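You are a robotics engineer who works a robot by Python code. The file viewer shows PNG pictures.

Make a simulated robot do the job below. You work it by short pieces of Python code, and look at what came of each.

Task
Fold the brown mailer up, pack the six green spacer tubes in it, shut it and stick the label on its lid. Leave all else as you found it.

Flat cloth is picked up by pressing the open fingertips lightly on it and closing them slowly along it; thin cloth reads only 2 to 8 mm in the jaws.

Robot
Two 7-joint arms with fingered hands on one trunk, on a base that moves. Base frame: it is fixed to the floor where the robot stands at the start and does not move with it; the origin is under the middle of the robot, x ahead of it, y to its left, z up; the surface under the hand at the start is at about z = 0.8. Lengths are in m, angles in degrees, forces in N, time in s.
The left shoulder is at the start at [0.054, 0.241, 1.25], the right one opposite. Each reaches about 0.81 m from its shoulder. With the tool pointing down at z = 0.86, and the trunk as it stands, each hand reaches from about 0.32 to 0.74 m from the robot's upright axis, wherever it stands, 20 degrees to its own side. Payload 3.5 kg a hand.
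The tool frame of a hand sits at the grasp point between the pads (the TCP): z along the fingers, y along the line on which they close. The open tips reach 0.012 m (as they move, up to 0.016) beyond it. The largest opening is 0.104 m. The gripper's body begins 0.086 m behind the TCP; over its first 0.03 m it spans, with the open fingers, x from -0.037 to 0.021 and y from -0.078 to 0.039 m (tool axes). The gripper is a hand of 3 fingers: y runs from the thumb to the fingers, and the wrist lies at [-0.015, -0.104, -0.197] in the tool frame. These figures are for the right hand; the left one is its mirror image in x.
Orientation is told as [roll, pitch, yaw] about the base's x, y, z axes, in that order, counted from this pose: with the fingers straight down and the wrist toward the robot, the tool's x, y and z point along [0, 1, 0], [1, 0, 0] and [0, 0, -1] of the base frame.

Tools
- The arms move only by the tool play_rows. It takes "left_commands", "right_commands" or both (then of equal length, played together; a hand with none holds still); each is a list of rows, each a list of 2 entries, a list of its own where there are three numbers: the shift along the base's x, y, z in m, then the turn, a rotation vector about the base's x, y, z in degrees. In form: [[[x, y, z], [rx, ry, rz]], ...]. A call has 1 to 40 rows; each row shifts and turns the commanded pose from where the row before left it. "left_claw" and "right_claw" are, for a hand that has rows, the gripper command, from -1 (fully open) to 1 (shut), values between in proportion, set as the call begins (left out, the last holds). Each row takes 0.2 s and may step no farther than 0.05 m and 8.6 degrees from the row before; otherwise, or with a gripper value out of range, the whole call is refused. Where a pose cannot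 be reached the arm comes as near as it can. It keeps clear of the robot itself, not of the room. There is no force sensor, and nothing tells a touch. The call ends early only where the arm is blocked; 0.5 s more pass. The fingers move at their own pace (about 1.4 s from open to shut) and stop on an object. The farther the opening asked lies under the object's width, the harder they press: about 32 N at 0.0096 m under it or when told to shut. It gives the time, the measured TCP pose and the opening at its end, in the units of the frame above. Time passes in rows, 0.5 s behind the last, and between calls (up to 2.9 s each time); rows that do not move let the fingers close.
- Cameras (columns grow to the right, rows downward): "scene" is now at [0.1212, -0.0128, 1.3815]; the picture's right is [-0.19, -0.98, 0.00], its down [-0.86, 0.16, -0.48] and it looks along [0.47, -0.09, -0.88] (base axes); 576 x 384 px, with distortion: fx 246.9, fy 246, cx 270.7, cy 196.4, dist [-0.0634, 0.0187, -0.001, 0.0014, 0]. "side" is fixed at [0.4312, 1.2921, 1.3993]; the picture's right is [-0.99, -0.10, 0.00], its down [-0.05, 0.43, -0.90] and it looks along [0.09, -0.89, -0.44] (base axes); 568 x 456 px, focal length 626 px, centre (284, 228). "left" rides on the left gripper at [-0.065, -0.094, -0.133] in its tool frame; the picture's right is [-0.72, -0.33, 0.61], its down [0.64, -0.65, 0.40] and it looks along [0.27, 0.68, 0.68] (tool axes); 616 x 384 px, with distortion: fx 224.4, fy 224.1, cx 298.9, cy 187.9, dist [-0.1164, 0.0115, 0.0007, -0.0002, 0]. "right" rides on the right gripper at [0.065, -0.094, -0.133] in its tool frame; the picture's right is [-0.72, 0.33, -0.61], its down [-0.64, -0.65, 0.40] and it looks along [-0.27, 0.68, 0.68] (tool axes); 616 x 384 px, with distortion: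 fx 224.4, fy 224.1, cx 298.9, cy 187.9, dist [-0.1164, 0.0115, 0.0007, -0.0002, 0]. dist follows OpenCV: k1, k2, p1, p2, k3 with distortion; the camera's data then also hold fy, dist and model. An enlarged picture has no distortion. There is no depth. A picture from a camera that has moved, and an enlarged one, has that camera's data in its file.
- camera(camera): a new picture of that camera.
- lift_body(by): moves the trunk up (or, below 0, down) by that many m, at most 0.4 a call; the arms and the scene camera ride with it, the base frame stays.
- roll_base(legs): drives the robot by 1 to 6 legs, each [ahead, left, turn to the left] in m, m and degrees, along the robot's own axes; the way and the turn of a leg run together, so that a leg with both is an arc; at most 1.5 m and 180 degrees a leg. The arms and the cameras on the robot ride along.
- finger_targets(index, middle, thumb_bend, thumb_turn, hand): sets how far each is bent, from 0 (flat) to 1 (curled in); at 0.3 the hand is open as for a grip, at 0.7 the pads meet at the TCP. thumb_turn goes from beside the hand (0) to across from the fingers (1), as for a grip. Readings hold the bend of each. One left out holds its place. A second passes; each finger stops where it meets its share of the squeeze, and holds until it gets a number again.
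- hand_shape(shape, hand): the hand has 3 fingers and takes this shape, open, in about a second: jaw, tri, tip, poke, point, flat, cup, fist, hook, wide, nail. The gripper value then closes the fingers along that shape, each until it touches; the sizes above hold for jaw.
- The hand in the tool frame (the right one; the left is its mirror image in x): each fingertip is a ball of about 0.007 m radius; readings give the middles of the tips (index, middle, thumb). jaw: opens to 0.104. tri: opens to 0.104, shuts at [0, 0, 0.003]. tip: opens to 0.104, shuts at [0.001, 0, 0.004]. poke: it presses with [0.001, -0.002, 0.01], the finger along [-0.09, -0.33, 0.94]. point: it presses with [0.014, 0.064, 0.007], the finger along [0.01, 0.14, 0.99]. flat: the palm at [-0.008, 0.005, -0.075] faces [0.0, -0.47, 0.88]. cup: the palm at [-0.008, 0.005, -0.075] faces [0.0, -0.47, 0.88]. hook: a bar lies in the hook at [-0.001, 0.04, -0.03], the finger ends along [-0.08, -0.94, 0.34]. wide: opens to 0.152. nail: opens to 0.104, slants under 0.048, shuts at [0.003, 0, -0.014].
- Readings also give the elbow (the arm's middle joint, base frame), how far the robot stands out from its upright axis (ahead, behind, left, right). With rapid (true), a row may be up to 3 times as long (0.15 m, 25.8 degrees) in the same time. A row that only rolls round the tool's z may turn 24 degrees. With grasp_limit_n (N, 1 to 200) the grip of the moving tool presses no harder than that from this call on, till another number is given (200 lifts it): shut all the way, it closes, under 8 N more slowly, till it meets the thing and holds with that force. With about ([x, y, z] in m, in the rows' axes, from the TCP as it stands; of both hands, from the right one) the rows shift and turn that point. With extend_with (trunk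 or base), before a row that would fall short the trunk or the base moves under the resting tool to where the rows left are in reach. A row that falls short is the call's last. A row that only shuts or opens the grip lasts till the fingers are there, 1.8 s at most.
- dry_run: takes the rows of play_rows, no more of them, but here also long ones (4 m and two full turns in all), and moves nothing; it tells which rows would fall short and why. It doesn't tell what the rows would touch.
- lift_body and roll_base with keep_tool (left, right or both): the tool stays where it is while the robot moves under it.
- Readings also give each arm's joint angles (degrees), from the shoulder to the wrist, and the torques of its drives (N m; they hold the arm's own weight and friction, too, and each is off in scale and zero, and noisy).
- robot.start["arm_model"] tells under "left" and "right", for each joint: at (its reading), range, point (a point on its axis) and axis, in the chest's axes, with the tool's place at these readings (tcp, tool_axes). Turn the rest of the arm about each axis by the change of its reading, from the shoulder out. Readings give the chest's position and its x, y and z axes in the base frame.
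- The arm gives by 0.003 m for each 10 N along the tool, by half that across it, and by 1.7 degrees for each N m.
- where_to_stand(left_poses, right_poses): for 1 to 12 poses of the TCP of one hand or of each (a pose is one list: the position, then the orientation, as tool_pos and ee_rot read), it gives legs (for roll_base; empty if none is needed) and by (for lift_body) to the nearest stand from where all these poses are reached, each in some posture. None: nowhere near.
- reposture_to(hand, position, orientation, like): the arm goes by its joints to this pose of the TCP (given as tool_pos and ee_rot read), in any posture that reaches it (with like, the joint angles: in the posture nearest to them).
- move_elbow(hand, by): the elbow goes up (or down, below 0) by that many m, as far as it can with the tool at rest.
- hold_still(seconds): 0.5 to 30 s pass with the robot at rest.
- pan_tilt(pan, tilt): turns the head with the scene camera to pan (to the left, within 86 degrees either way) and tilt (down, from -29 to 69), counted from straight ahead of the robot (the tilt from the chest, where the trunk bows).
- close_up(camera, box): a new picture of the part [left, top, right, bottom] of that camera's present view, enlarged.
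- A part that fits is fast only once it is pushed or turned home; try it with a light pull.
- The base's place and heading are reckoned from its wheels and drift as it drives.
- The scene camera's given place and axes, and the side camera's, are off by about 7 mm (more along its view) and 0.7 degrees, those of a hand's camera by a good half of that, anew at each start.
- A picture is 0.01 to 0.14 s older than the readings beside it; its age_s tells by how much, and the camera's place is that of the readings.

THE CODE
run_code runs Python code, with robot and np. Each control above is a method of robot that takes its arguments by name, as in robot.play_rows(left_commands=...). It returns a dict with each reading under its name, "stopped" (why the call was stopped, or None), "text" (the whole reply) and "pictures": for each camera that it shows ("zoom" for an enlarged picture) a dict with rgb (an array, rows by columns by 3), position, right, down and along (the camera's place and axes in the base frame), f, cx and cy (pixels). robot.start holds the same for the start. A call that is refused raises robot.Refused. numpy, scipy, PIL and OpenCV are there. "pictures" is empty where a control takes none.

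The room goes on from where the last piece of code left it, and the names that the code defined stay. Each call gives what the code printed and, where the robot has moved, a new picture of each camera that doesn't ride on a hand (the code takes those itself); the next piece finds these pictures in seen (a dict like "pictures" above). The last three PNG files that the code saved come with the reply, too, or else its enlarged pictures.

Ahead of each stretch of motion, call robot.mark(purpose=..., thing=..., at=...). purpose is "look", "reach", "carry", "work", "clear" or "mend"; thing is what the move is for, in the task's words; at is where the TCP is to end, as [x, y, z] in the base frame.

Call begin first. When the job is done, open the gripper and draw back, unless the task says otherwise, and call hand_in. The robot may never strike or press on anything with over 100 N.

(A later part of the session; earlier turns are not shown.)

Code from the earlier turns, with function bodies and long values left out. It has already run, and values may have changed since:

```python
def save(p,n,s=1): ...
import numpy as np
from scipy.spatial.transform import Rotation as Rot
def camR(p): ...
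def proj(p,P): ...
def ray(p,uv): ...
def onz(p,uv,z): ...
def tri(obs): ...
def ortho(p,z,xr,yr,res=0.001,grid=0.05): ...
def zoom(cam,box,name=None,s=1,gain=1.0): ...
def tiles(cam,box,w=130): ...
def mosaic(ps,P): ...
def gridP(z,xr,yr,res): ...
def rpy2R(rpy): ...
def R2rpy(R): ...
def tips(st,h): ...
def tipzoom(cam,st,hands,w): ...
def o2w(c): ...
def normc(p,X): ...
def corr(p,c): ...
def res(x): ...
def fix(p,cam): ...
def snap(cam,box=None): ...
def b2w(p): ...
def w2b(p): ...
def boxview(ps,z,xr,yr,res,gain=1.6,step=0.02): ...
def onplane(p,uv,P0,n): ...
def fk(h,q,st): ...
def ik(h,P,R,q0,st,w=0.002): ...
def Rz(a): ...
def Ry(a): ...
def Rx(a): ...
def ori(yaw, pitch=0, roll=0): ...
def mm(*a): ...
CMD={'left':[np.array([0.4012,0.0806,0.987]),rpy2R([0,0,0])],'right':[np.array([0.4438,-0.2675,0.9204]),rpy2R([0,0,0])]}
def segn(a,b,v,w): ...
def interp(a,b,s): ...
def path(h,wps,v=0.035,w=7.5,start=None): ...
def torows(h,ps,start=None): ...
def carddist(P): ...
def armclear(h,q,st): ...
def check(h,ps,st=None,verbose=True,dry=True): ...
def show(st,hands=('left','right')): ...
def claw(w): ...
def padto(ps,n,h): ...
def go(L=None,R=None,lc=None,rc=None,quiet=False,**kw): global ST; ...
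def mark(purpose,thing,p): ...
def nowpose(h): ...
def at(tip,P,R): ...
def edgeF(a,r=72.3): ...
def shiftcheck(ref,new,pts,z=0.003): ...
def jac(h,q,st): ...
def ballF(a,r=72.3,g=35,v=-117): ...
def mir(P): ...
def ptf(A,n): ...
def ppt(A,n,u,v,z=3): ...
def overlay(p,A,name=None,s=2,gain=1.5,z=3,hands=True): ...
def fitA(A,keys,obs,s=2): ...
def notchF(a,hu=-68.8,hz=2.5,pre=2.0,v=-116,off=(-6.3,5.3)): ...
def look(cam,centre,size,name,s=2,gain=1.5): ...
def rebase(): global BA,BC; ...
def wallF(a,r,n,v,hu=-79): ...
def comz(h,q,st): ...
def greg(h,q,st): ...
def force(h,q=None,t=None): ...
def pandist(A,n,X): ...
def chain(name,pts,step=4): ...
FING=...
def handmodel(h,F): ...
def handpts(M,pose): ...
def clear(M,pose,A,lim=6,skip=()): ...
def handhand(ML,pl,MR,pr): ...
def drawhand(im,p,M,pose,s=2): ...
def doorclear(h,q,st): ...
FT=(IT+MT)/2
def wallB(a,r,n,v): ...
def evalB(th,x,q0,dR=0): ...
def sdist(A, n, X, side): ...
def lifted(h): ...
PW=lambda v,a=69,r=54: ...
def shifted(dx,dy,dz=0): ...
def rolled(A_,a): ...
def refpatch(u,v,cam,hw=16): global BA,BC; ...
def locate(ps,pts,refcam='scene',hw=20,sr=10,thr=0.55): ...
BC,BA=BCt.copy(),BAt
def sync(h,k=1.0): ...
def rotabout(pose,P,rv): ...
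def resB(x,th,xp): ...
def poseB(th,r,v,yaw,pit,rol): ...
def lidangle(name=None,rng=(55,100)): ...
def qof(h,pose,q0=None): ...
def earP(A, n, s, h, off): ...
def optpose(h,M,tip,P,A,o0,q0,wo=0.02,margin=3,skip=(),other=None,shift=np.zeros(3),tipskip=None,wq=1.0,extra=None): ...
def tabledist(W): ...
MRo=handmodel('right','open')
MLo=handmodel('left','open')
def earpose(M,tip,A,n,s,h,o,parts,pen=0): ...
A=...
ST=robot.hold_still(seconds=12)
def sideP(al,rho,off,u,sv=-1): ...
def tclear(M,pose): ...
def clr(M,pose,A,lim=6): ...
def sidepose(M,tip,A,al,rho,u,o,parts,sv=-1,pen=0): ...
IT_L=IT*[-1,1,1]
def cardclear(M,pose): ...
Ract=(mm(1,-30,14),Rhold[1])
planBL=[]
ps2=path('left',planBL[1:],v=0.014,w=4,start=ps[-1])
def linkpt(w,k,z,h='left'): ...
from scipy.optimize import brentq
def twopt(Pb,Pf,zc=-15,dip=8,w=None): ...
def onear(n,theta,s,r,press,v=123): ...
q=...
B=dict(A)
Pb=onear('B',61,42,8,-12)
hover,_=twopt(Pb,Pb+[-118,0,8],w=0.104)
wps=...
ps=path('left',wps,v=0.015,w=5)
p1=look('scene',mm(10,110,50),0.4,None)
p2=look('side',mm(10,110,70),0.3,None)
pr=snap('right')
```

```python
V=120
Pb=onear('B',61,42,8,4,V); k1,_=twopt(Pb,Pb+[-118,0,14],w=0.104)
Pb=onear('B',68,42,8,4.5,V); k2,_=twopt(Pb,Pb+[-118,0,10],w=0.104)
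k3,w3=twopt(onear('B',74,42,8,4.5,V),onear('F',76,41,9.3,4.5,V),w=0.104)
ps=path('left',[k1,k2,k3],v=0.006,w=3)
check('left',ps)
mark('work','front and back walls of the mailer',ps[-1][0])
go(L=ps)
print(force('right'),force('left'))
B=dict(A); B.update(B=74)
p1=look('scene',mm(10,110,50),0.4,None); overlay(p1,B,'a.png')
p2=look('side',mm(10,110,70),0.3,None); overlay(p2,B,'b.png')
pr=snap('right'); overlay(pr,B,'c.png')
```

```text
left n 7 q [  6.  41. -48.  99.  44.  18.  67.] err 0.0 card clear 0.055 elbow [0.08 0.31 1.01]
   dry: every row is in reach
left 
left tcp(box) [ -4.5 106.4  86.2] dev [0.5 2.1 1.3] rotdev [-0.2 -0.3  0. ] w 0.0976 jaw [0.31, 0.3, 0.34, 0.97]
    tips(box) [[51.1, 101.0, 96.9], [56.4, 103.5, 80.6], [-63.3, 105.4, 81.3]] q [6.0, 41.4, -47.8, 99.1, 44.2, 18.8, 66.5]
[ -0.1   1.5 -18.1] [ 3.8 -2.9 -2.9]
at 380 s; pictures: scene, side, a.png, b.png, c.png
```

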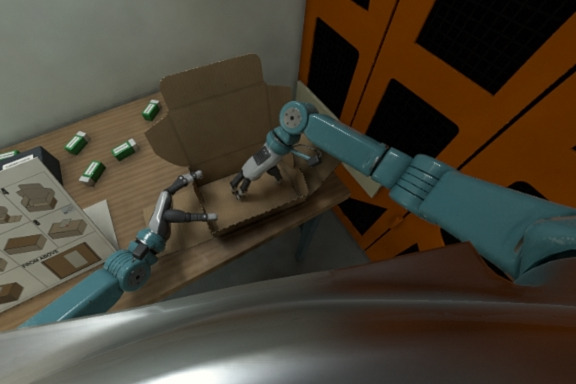

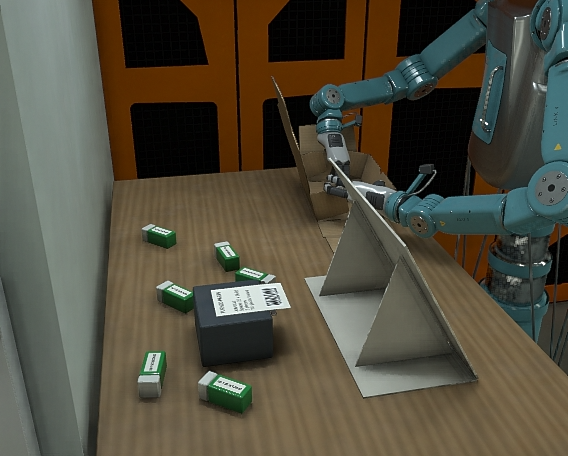

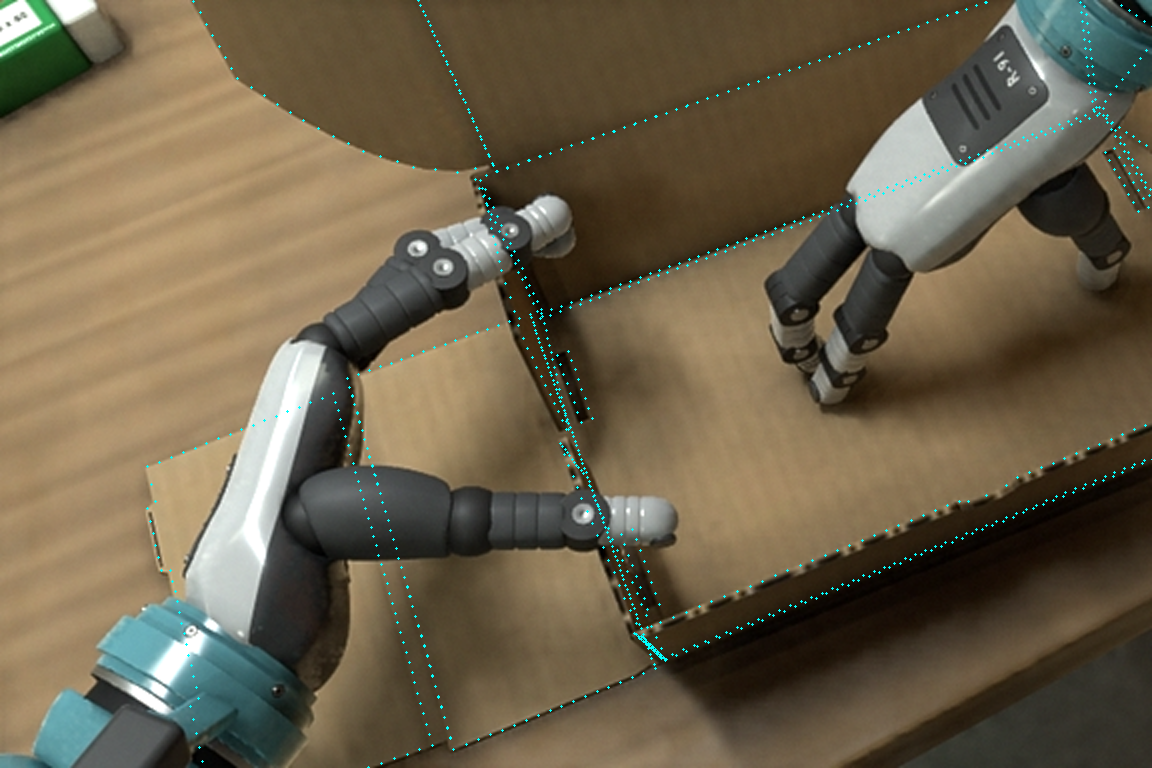

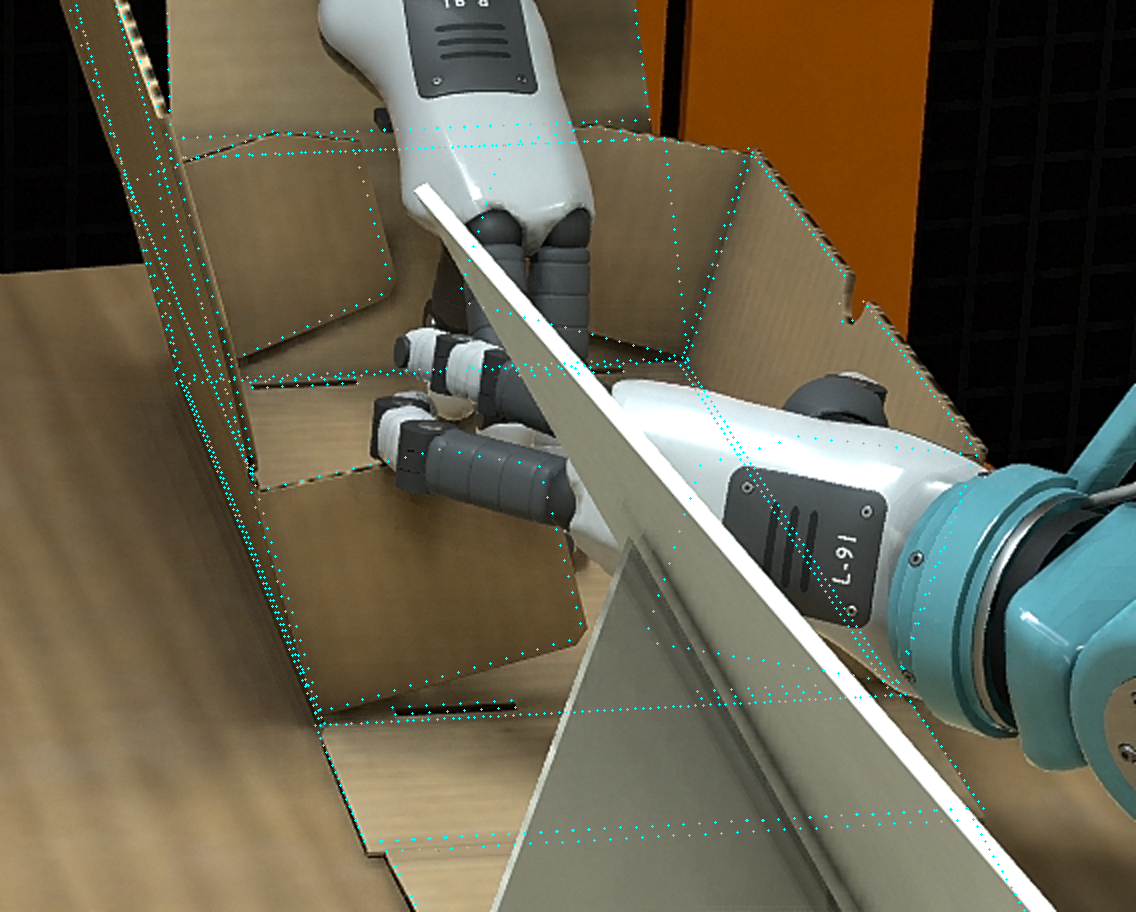

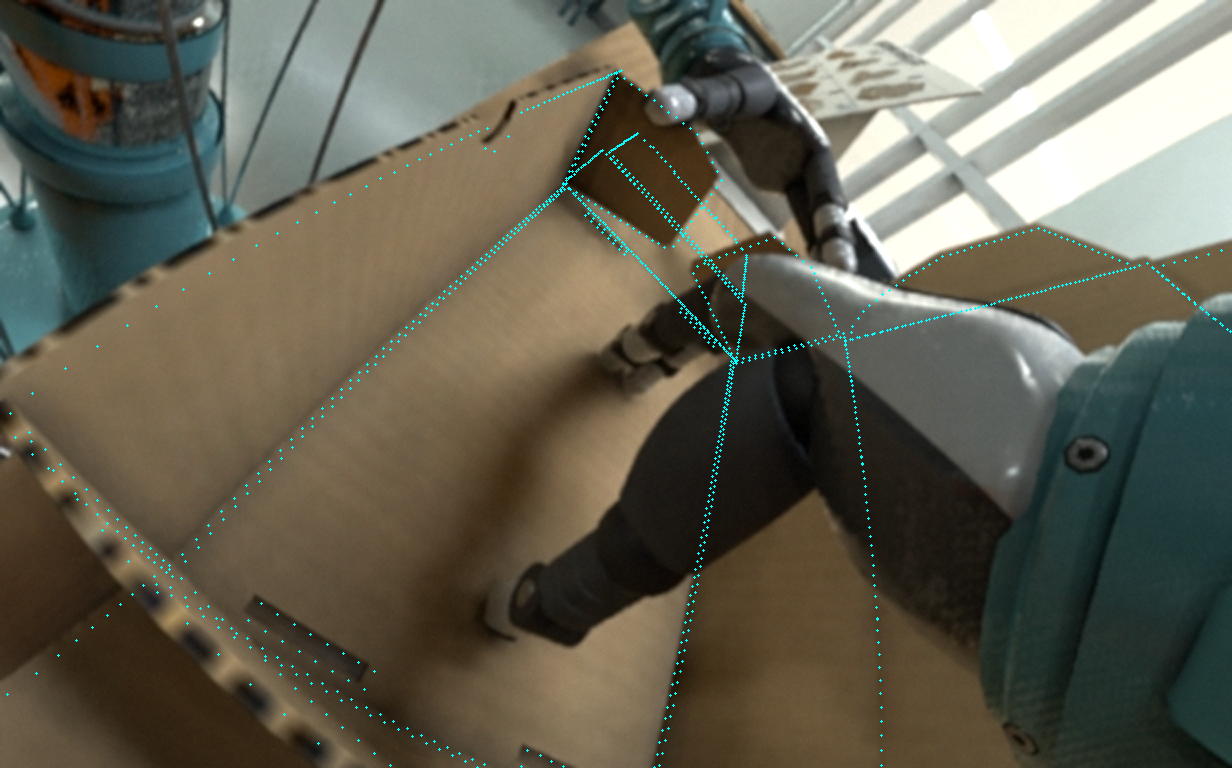

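```python
k4=(k3[0]-[0,0,.003],k3[1])
go(L=[k4],quiet=True); print(force('left'))
k5,w5=twopt(onear('B',83,42,8,7,V),onear('F',84,41,9.3,7,V))
k6,w6=twopt(onear('B',91,42,8,8,V),onear('F',91,41,9.3,8,V))
print(w5,w6)
ps=[interp(k4,k5,.6),k5,interp(k5,k6,.6),k6,k6]
go(L=ps,lc=claw(w6))
print(force('right'),force('left'))
B=dict(A); B.update(B=90,F=90,eBR=86,eFR=86)
p1=look('scene',mm(10,0,50),0.55,None); overlay(p1,B,'a.png')
p2=look('side',mm(10,60,70),0.3,None); overlay(p2,B,'b.png')
pr=snap('right'); overlay(pr,B,'c.png')
```

```text
[ 4.2 -4.2 -5.8]
0.07395202740514852 0.04828758448091203
left tcp(box) [ -5.1 105.7  76.1] dev [0.3 1.3 2.7] rotdev [-0.2 -0.6 -0.2] w 0.0369 jaw [0.62, 0.55, 0.6, 1.0]
    tips(box) [[12.8, 102.3, 84.2], [22.5, 103.5, 69.7], [-20.0, 105.6, 78.6]] q [8.3, 40.8, -51.2, 94.9, 41.5, 23.4, 67.9]
[ -2.4   0.4 -17.6] [ 4.7 -5.  -6.6]
at 389 s; pictures: scene, side, a.png, b.png, c.png
```

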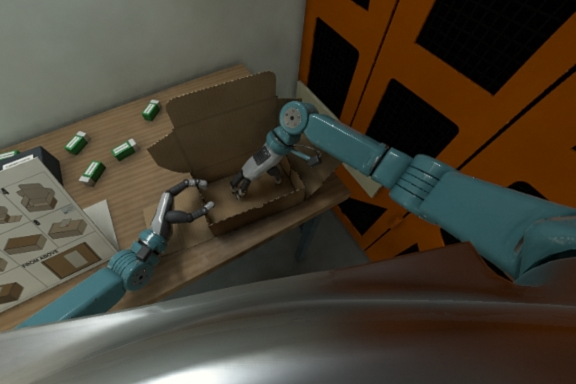

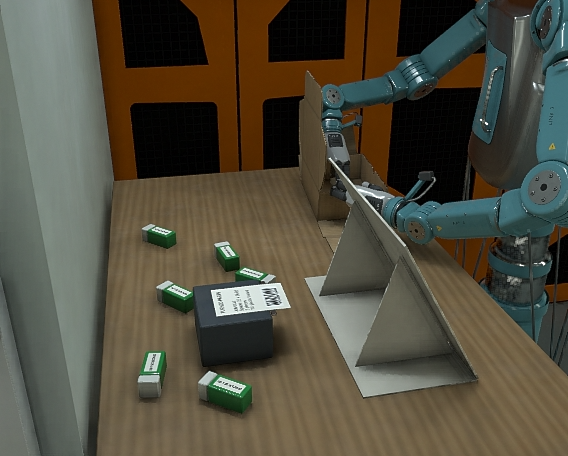

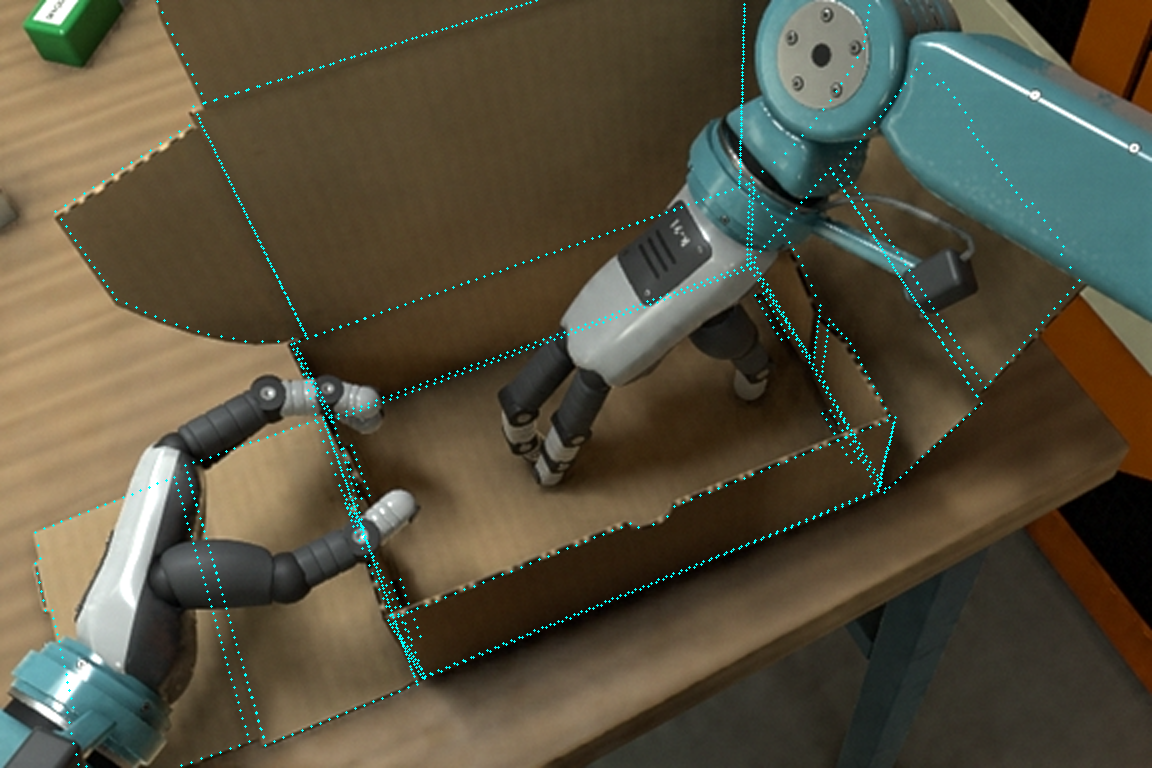

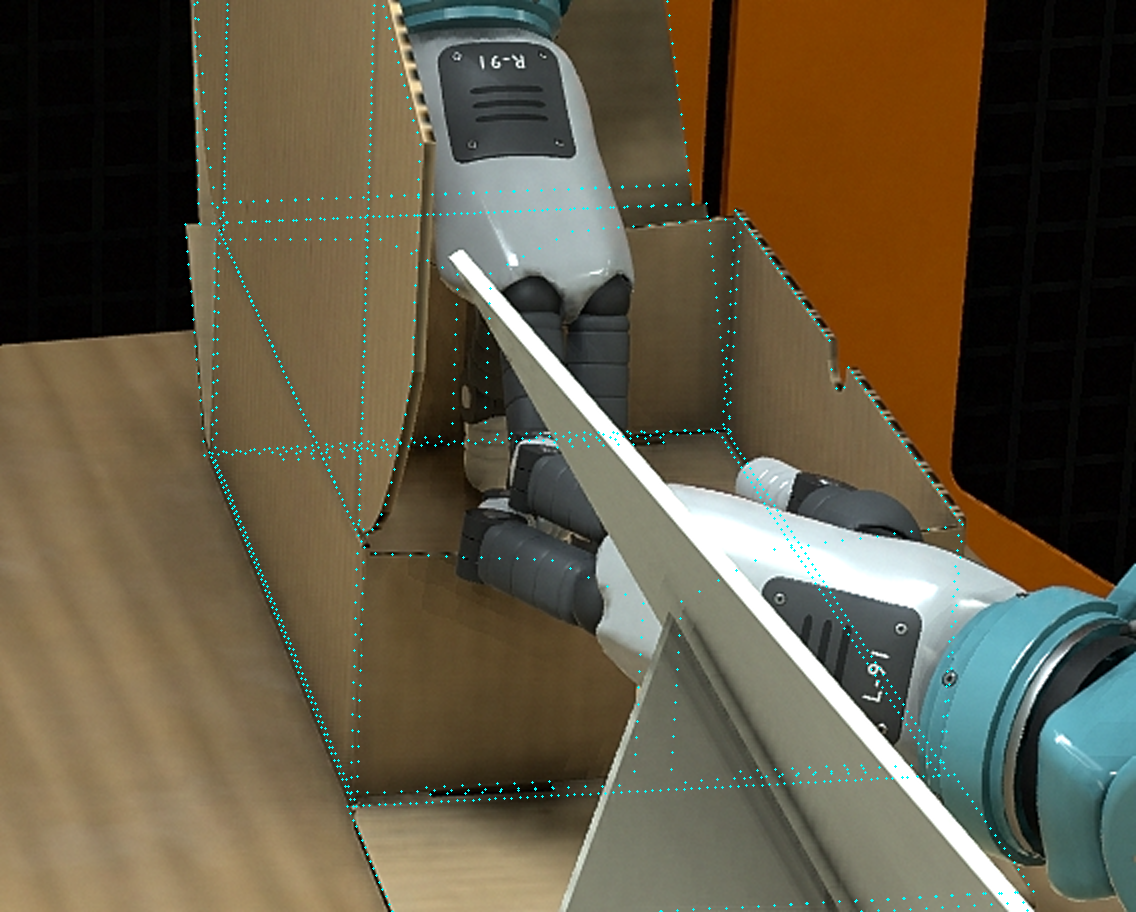

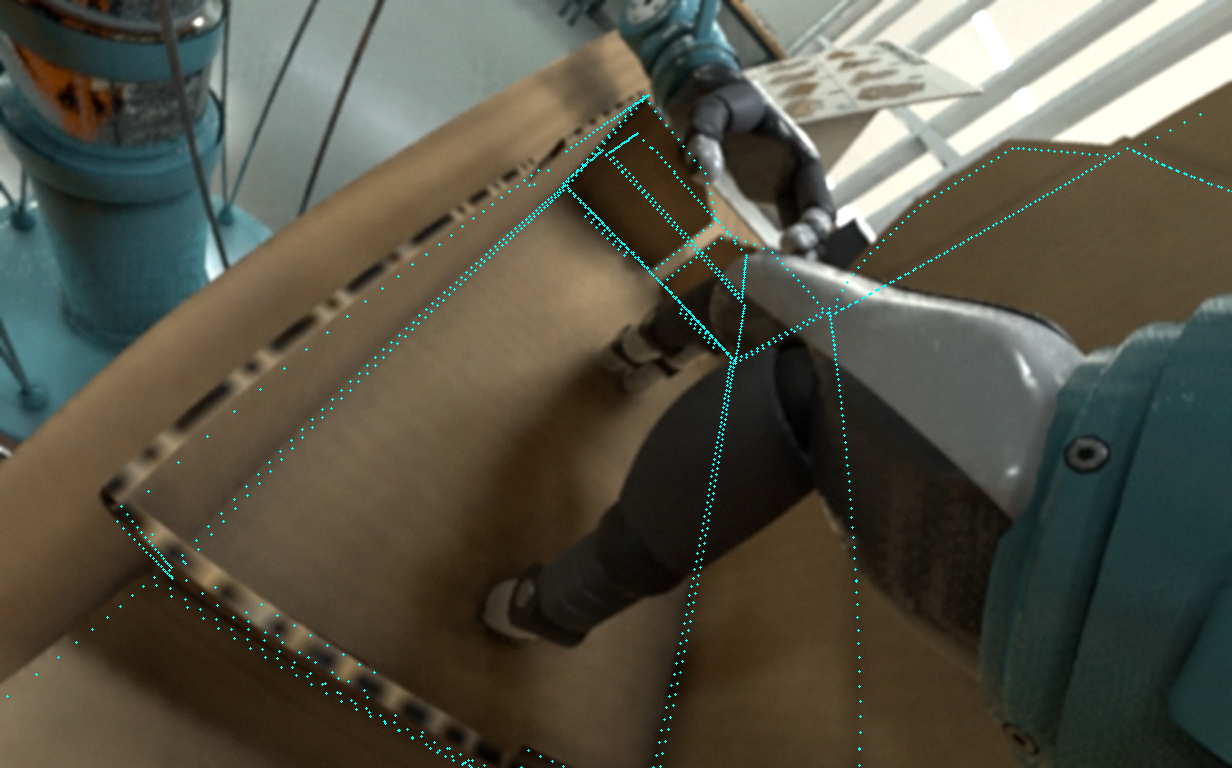

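```python
A.update(B=91,F=90,eBR=87,eFR=87,eBL=89,eFL=89,oR=50)
def rollA(A,al,psi,S='R'):
    B=dict(A); B['o'+S]=al; B['s'+S]=B['i'+S]=psi/2; return B
def rollpose(M,tip,B,r,u,o,parts,S='R',pen=0,edge=False):
    off=8; sv=-1 if S=='R' else 1
    for _ in range(6):
        pose=at(tip,mm(ppt(B,'i'+S,u,sv*(204.7+r),-off)),ori(*o)); X=handpts(M,pose); k=np.isin(M[0],parts)
        R_,t_=ptf(B,'i'+S); qq=(X[k]-t_)@R_; near=(np.abs(qq[:,1])<278+M[2][k]*.7)&(np.abs(qq[:,1])>200)
        d=(-qq[near,2]-M[2][k][near]).min(); off-=d+pen
    return at(tip,mm(ppt(B,'i'+S,u,sv*(204.7+r),-off)),ori(*o)),off
q=np.array(ST['right_joint angles']); planR=[]; UR=-10
for al,psi,r,o in [(46,6,54,(62,12,0)),(68,8,54,(70,12,0)),(90,10,54,(80,10,0)),(90,30,54,(86,8,0)),(90,52,54,(90,5,0)),(90,72,54,(90,2,0)),(90,92,54,(90,0,0)),(90,112,54,(90,-2,0)),(90,132,54,(90,-3,0))]:
    B=rollA(A,al,psi); pose,off=rollpose(MRo,FT,B,r,UR,o,['index','middle']); q,e=qof('right',pose,q); planR.append(pose)
    print(al,psi,round(off,1),q.round(),round(e,1),clr(MRo,pose,B,14),(w2b(pose[0]+pose[1]@FT)*1000).round(),round(doorclear('right',q,ST),2))
ex=[(mm(-4,-31,40),ori(90,0,0),.02),(mm(-14,-45,110),ori(88,0,0)),(mm(-20,-110,150),ori(80,3,0)),(*at(FT,mm(-12,-200,162),ori(68,8,0)),.035),(*at(FT,mm(-10,-244,148),ori(62,12,0)),.025),(*at(FT,mm(-10,-244,112),ori(62,12,0)),.018),(*planR[0],.012)]
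ps=path('right',ex,v=0.035,w=6)
qq=np.array(ST['right_joint angles'])
for i,p in enumerate(ps):
    qq,e=qof('right',p,qq); print(i,clr(MRo,p,A,12),round(doorclear('right',qq,ST),2),qq[3].round(),end='; ')
print(); check('right',ps+path('right',planR[1:],start=planR[0]))
```

```text
46 6 20.9 [ 31.  48. -25.  79.  99. -72. -75.] 0.0 {'index/iR': 6.2, 'middle/iR': 2.4} [ -10. -231.   87.] 0.04
68 8 11.5 [ 36.  46. -29.  85.  98. -77. -70.] 0.0 {'index/iR': 1.8, 'middle/iR': 0.0} [ -10. -180.  124.] 0.08
90 10 8.1 [ 43.  40. -35.  86.  95. -83. -69.] 0.0 {'index/iR': 0.0, 'middle/iR': 0.5} [ -10. -125.  136.] 0.12
90 30 7.0 [ 47.  36. -38.  83.  93. -86. -71.] 0.0 {'index/iR': 0.0, 'middle/iR': 0.1} [ -10. -104.  132.] 0.14
90 52 7.6 [ 49.  32. -41.  82.  90. -87. -72.] 0.0 {'index/iR': 1.1, 'middle/iR': 0.0} [-10. -86. 120.] 0.15
90 72 7.5 [ 49.  31. -44.  83.  86. -86. -69.] 0.0 {'index/iR': 1.1, 'middle/iR': 0.0} [-10. -73. 105.] 0.15
90 92 7.5 [ 48.  30. -46.  83.  83. -84. -69.] 0.0 {'index/iR': 1.0, 'middle/iR': -0.0} [-10. -67.  86.] 0.16
90 112 7.4 [ 48.  29. -47.  82.  81. -83. -69.] 0.0 {'index/iR': 0.8, 'middle/iR': -0.0} [-10. -67.  66.] 0.16
90 132 7.2 [ 47.  29. -48.  79.  80. -82. -72.] 0.0 {'index/iR': 0.5, 'middle/iR': 0.0} [-10. -74.  47.] 0.17
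0 {'index/base': 9.3, 'thumb/base': 8.5, 'middle/base': 8.3, 'wrist/dR': 10.7, 'table': 11.3} 0.22 73.0; 1 {} 0.21 77.0; 2 {} 0.2 82.0; 3 {} 0.19 86.0; 4 {} 0.18 90.0; 5 {} 0.17 93.0; 6 {} 0.15 95.0; 7 {} 0.14 96.0; 8 {} 0.13 96.0; 9 {} 0.12 96.0; 10 {} 0.11 95.0; 11 {} 0.1 93.0; 12 {} 0.07 90.0; 13 {} 0.05 87.0; 14 {} 0.02 84.0; 15 {} 0.02 82.0; 16 {} 0.02 80.0; 17 {} 0.03 80.0; 18 {} 0.03 79.0; 19 {'middle/iR': 11.9} 0.04 79.0; 
right n 30 q [ 47.  29. -48.  79.  79. -82. -72.] err 0.0 card clear 0.302 elbow [ 0.25 -0.48  1.06]
   dry: every row is in reach
right
at 391 s; pictures: scene, side
```

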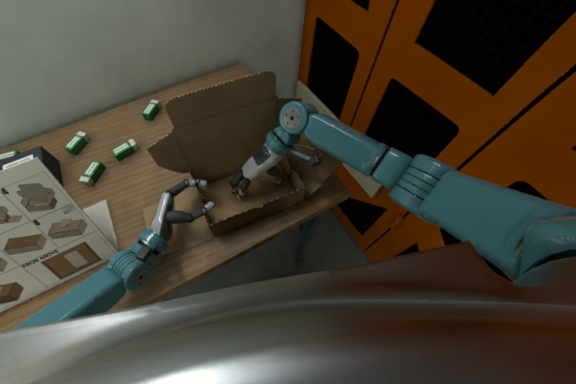

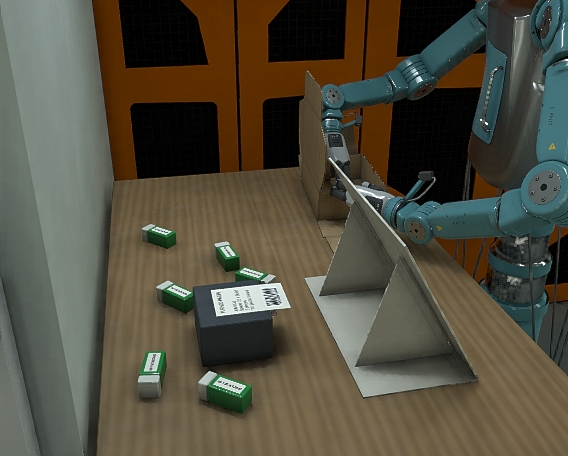

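```python
planR[0],_=rollpose(MRo,FT,rollA(A,47,6),54,UR,(40,10,8),['index','middle'])
planR[1],_=rollpose(MRo,FT,rollA(A,68,8),54,UR,(56,10,4),['index','middle'])
planR[2],_=rollpose(MRo,FT,rollA(A,90,10),54,UR,(74,10,0),['index','middle'])
ex=[(mm(-4,-31,40),ori(90,0,0),.02),(mm(-14,-45,110),ori(85,0,0)),(mm(-25,-110,150),ori(68,3,2)),(*at(FT,mm(-12,-200,162),ori(48,6,6)),.035),(*at(FT,mm(-10,-243,148),ori(40,8,8)),.025),(*at(FT,mm(-10,-243,112),ori(40,10,8)),.018),(*planR[0],.012)]
ps=path('right',ex,v=0.035,w=6.5)
qq=np.array(ST['right_joint angles'])
for i,p in enumerate(ps):
    qq,e=qof('right',p,qq); print(i,clr(MRo,p,A,12),round(doorclear('right',qq,ST),2),end='; ')
print(); check('right',ps+path('right',planR[1:],start=planR[0]))
Lhold=(k6[0]-[0,0,.006],k6[1])
```

```text
0 {'index/base': 9.3, 'thumb/base': 8.5, 'middle/base': 8.3, 'wrist/dR': 10.7, 'table': 11.3} 0.22; 1 {} 0.21; 2 {} 0.2; 3 {} 0.19; 4 {} 0.18; 5 {} 0.17; 6 {} 0.15; 7 {} 0.14; 8 {} 0.12; 9 {} 0.11; 10 {} 0.1; 11 {} 0.09; 12 {} 0.08; 13 {} 0.06; 14 {} 0.06; 15 {} 0.06; 16 {} 0.06; 17 {} 0.06; 18 {'index/iR': 10.3} 0.06; 19 {'index/iR': 8.4} 0.07; 
right n 33 q [ 47.  28. -47.  79.  79. -82. -72.] err 0.0 card clear 0.302 elbow [ 0.25 -0.47  1.06]
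   dry: every row is in reach
right
at 394 s; pictures: scene, side
```

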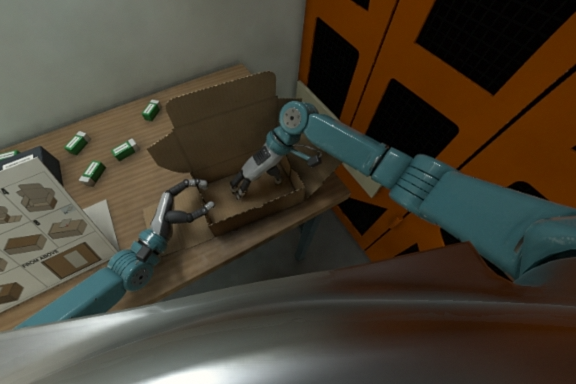

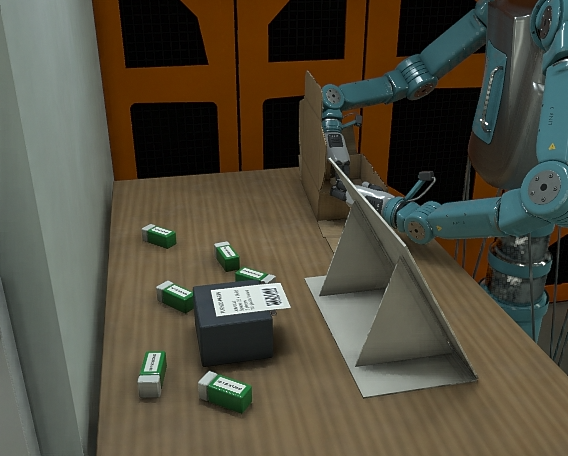

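```python
psL=path('left',[Lhold],v=0.003)
mark('reach','right side wall of the mailer',ps[-1][0])
go(L=psL,R=[tuple(CMD['right'])]+ps)
print(force('right'),force('left'))
p1=look('scene',mm(10,-130,70),0.45,None); overlay(p1,A,'a.png')
p2=look('side',mm(40,-130,110),0.3,None); overlay(p2,A,'b.png')
pr=snap('right'); overlay(pr,A,'c.png')
```

```text
left tcp(box) [ -2.6 105.9  74.4] dev [2.8 1.5 7. ] rotdev [-0.4 -0.7 -0.1] w 0.0431 jaw [0.52, 0.53, 0.55, 0.97]
    tips(box) [[27.7, 101.2, 84.6], [27.8, 102.4, 69.4], [-29.3, 103.5, 76.4]] q [8.8, 40.7, -51.7, 94.2, 41.2, 24.2, 68.4]
right tcp(box) [ -54.8 -264.7   84.1] dev [0.7 0.2 0.6] rotdev [-0.3  0.1  0. ] w 0.1035 jaw [0.3, 0.3, 0.33, 0.97]
    tips(box) [[-14.1, -222.1, 92.3], [-2.9, -234.5, 88.4], [-99.3, -301.1, 72.1]] q [20.4, 53.4, -22.6, 94.8, 92.3, -58.2, -45.5]
[-0.5  2.  -0.9] [  3.1  -2.5 -11.7]
at 399 s; pictures: scene, side, a.png, b.png, c.png
```

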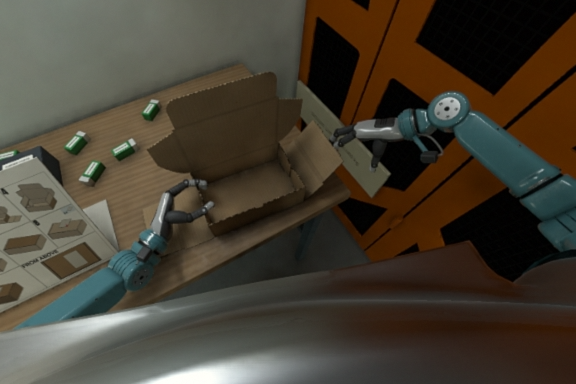

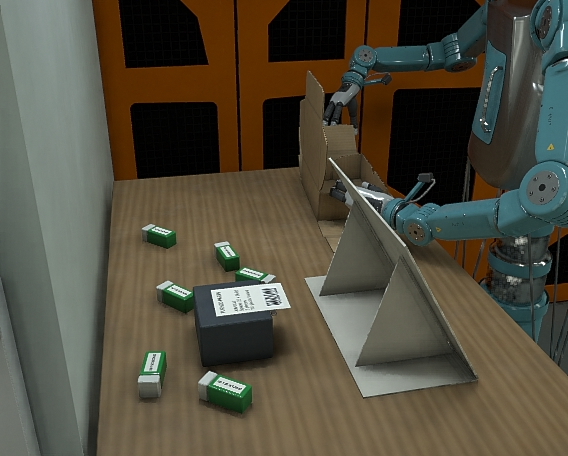

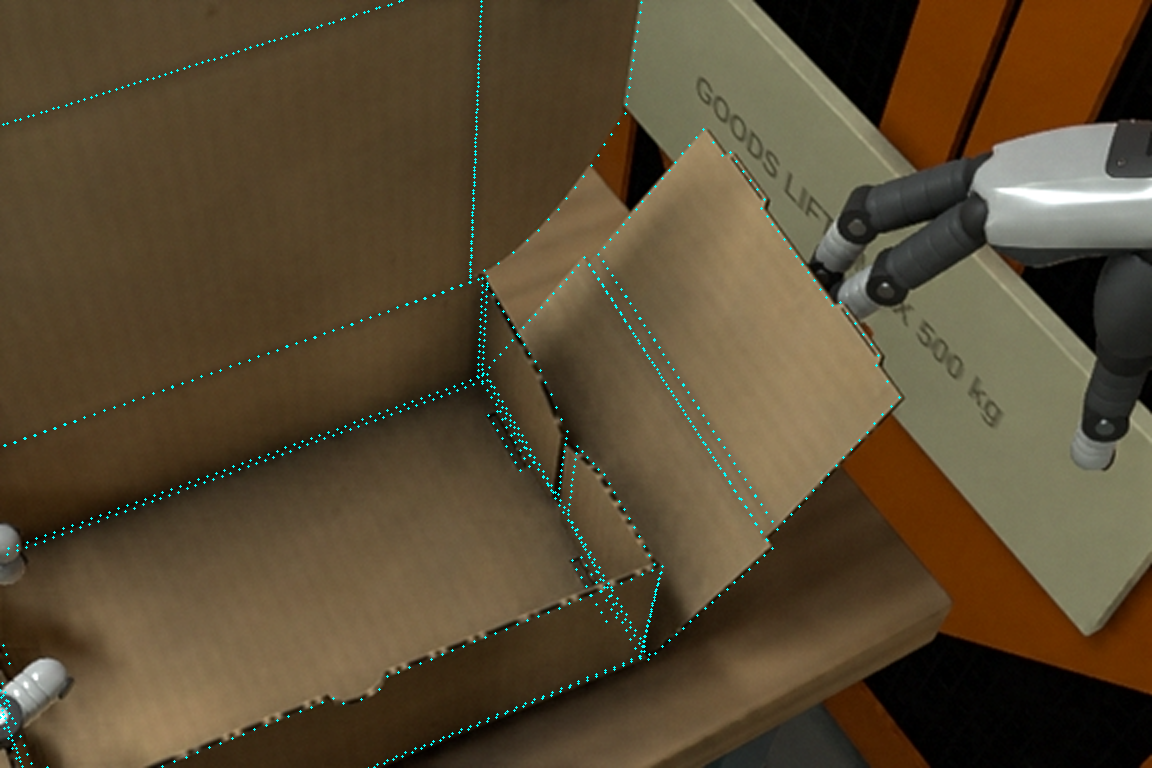

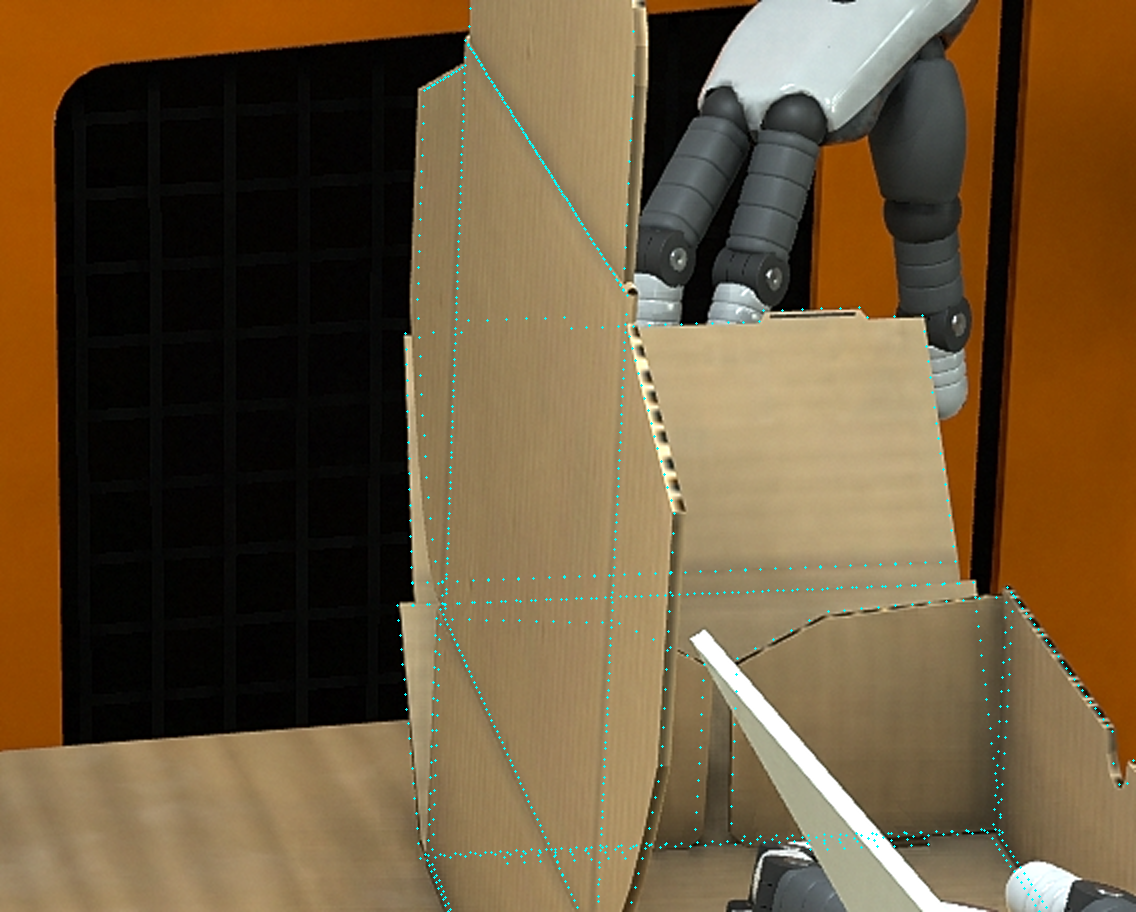

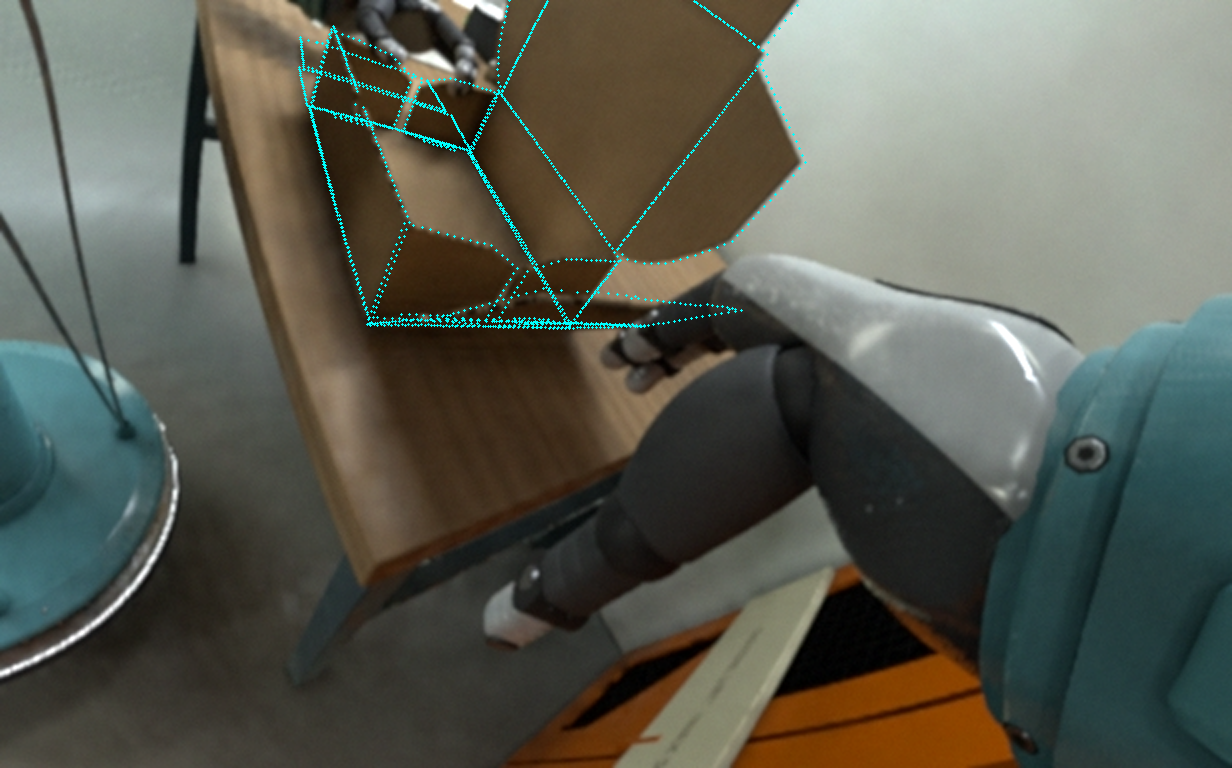

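```python
ps=path('right',planR[1:5],v=0.014,w=5)
mark('work','right side wall of the mailer',mm(-8,-122,30))
go(R=ps)
print(force('right'),force('left'))
B=rollA(A,90,50); B.update(eBR=90,eFR=90)
p1=look('scene',mm(10,-100,70),0.4,None); overlay(p1,B,'a.png')
p2=look('side',mm(0,-100,90),0.3,None); overlay(p2,B,'b.png')
pr=snap('right'); overlay(pr,B,'c.png')
```

```text
right tcp(box) [ -10.8 -143.9  120.5] dev [1.3 0.2 1.7] rotdev [ 0.1 -0.2 -0.3] w 0.1031 jaw [0.28, 0.31, 0.3, 0.97]
    tips(box) [[-17.9, -83.2, 124.3], [1.7, -86.3, 121.9], [-11.5, -202.1, 113.1]] q [49.0, 32.5, -41.0, 82.5, 89.7, -87.3, -71.3]
[-4.8  1.5 -2.2] [  2.8  -2.6 -12.1]
at 402 s; pictures: scene, side, a.png, b.png, c.png
```

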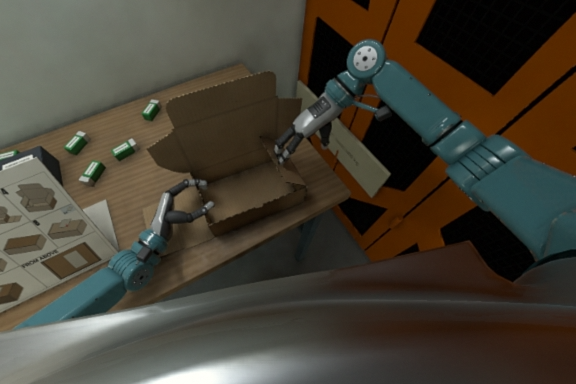

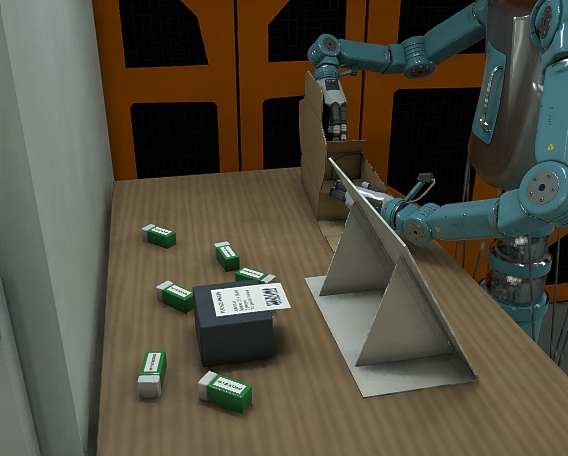

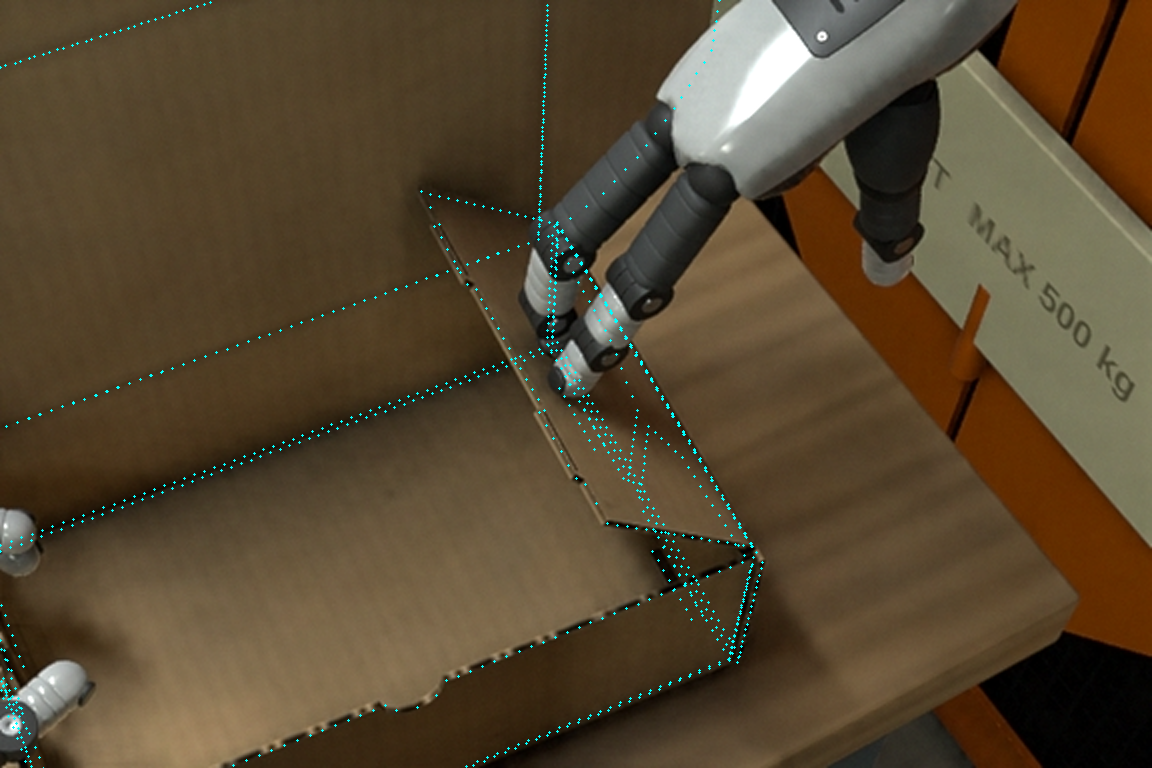

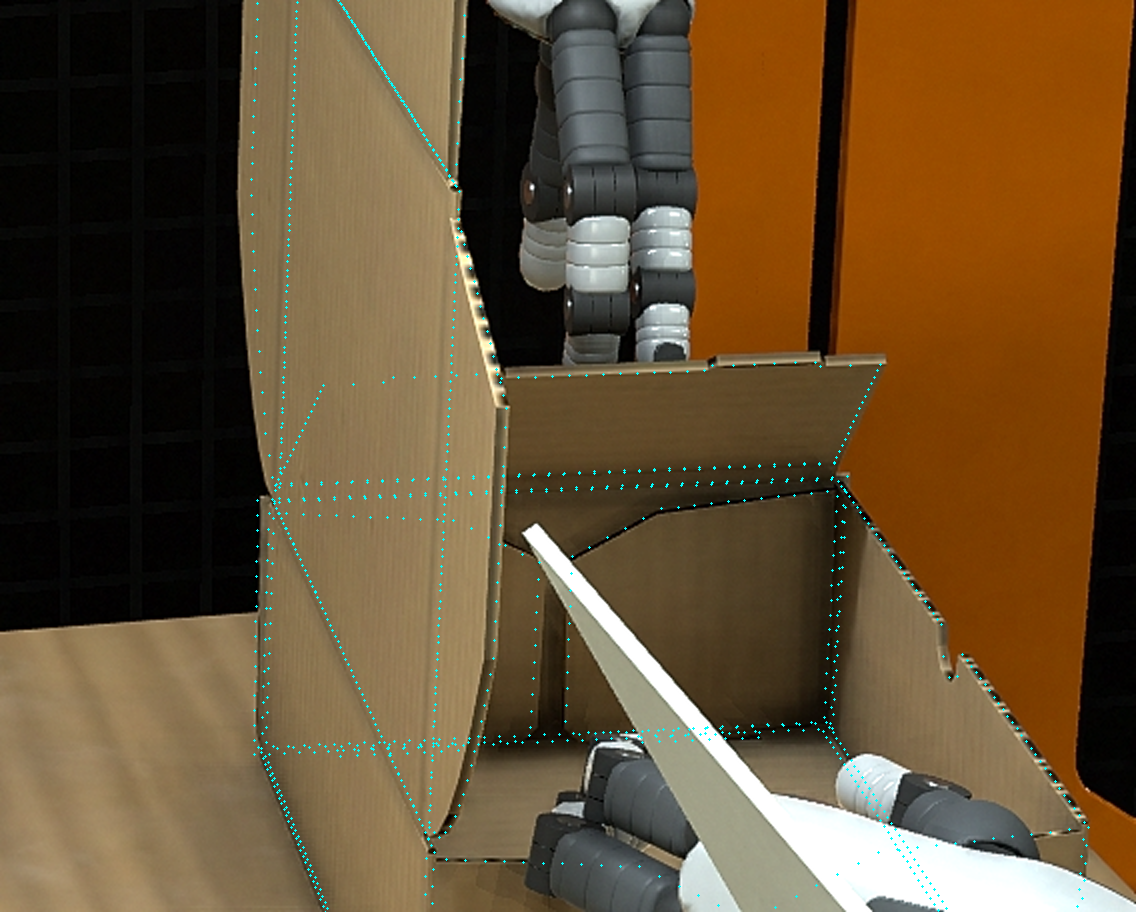

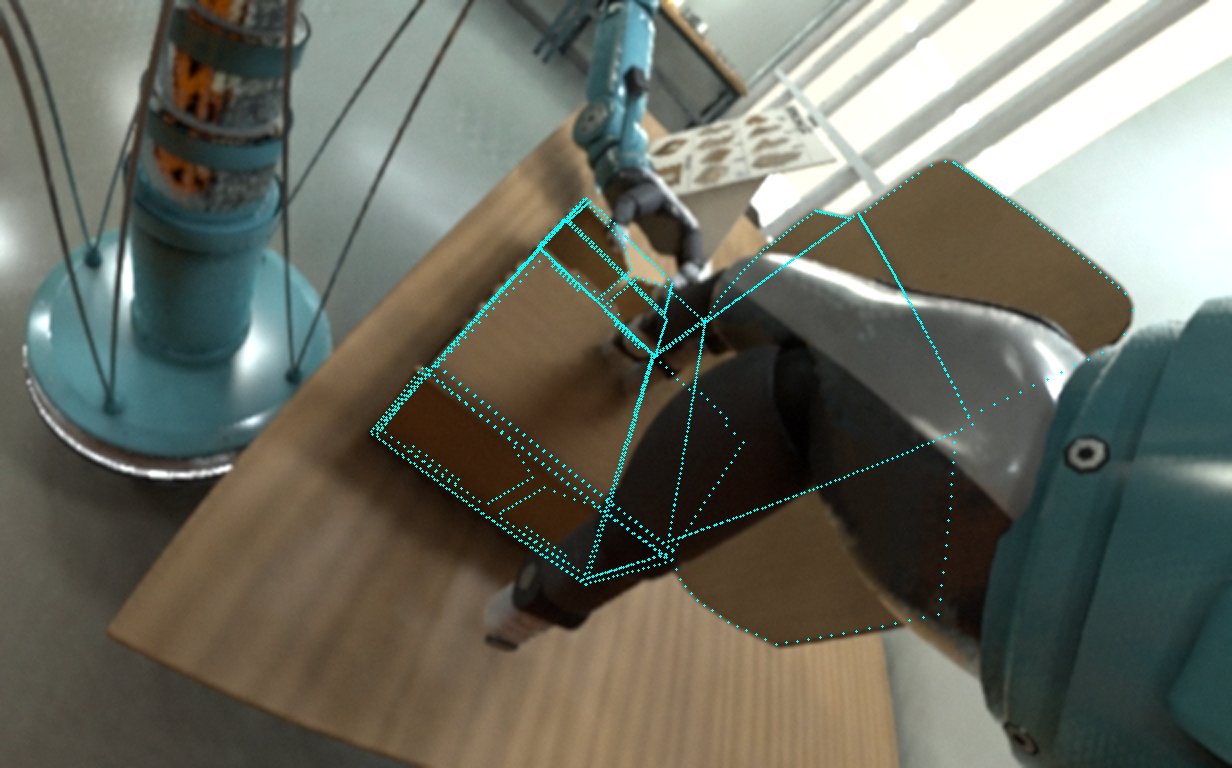

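```python
k=[planR[5],rollpose(MRo,FT,rollA(A,90,92),56,UR,(90,0,0),['index','middle'])[0],(mm(UR-2,-122.5,76),ori(90,0,0))]
print([(w2b(p[0])*1000).round(1) for p in k])
ps=path('right',k,v=0.012,w=5)
go(R=ps,quiet=True)
ST=robot.finger_targets(thumb_bend=0.64,hand='right'); show(ST,['right'])
print(force('right'),force('left'))
B=rollA(A,90,104); B.update(eBR=90,eFR=90)
p1=look('scene',mm(0,-100,60),0.35,None); overlay(p1,B,'a.png')
p2=look('side',mm(0,-100,60),0.25,None); overlay(p2,B,'b.png')
pl=look('left',mm(0,-110,60),0.3,None); overlay(pl,B,'c.png')
```

```text
[array([ -12.1, -131.5,  106.2]), array([ -12.1, -122.9,   89.3]), array([ -12. , -122.5,   76. ])]
right tcp(box) [  -8.6 -119.5   76.7] dev [3.4 3.  0.7] rotdev [ 0.2 -0.3  0. ] w 0.0612 fingers [0.3, 0.29, 0.46, 0.98]
    tips(box) [[-14.7, -59.4, 74.2], [2.5, -58.6, 73.8], [-14.4, -136.0, 72.5]] q [47.6, 28.7, -45.7, 81.4, 82.0, -83.3, -70.1]
[-1.  -0.6 -2.7] [  3.3  -3.  -12.2]
at 405 s; pictures: scene, side, a.png, b.png, c.png
```

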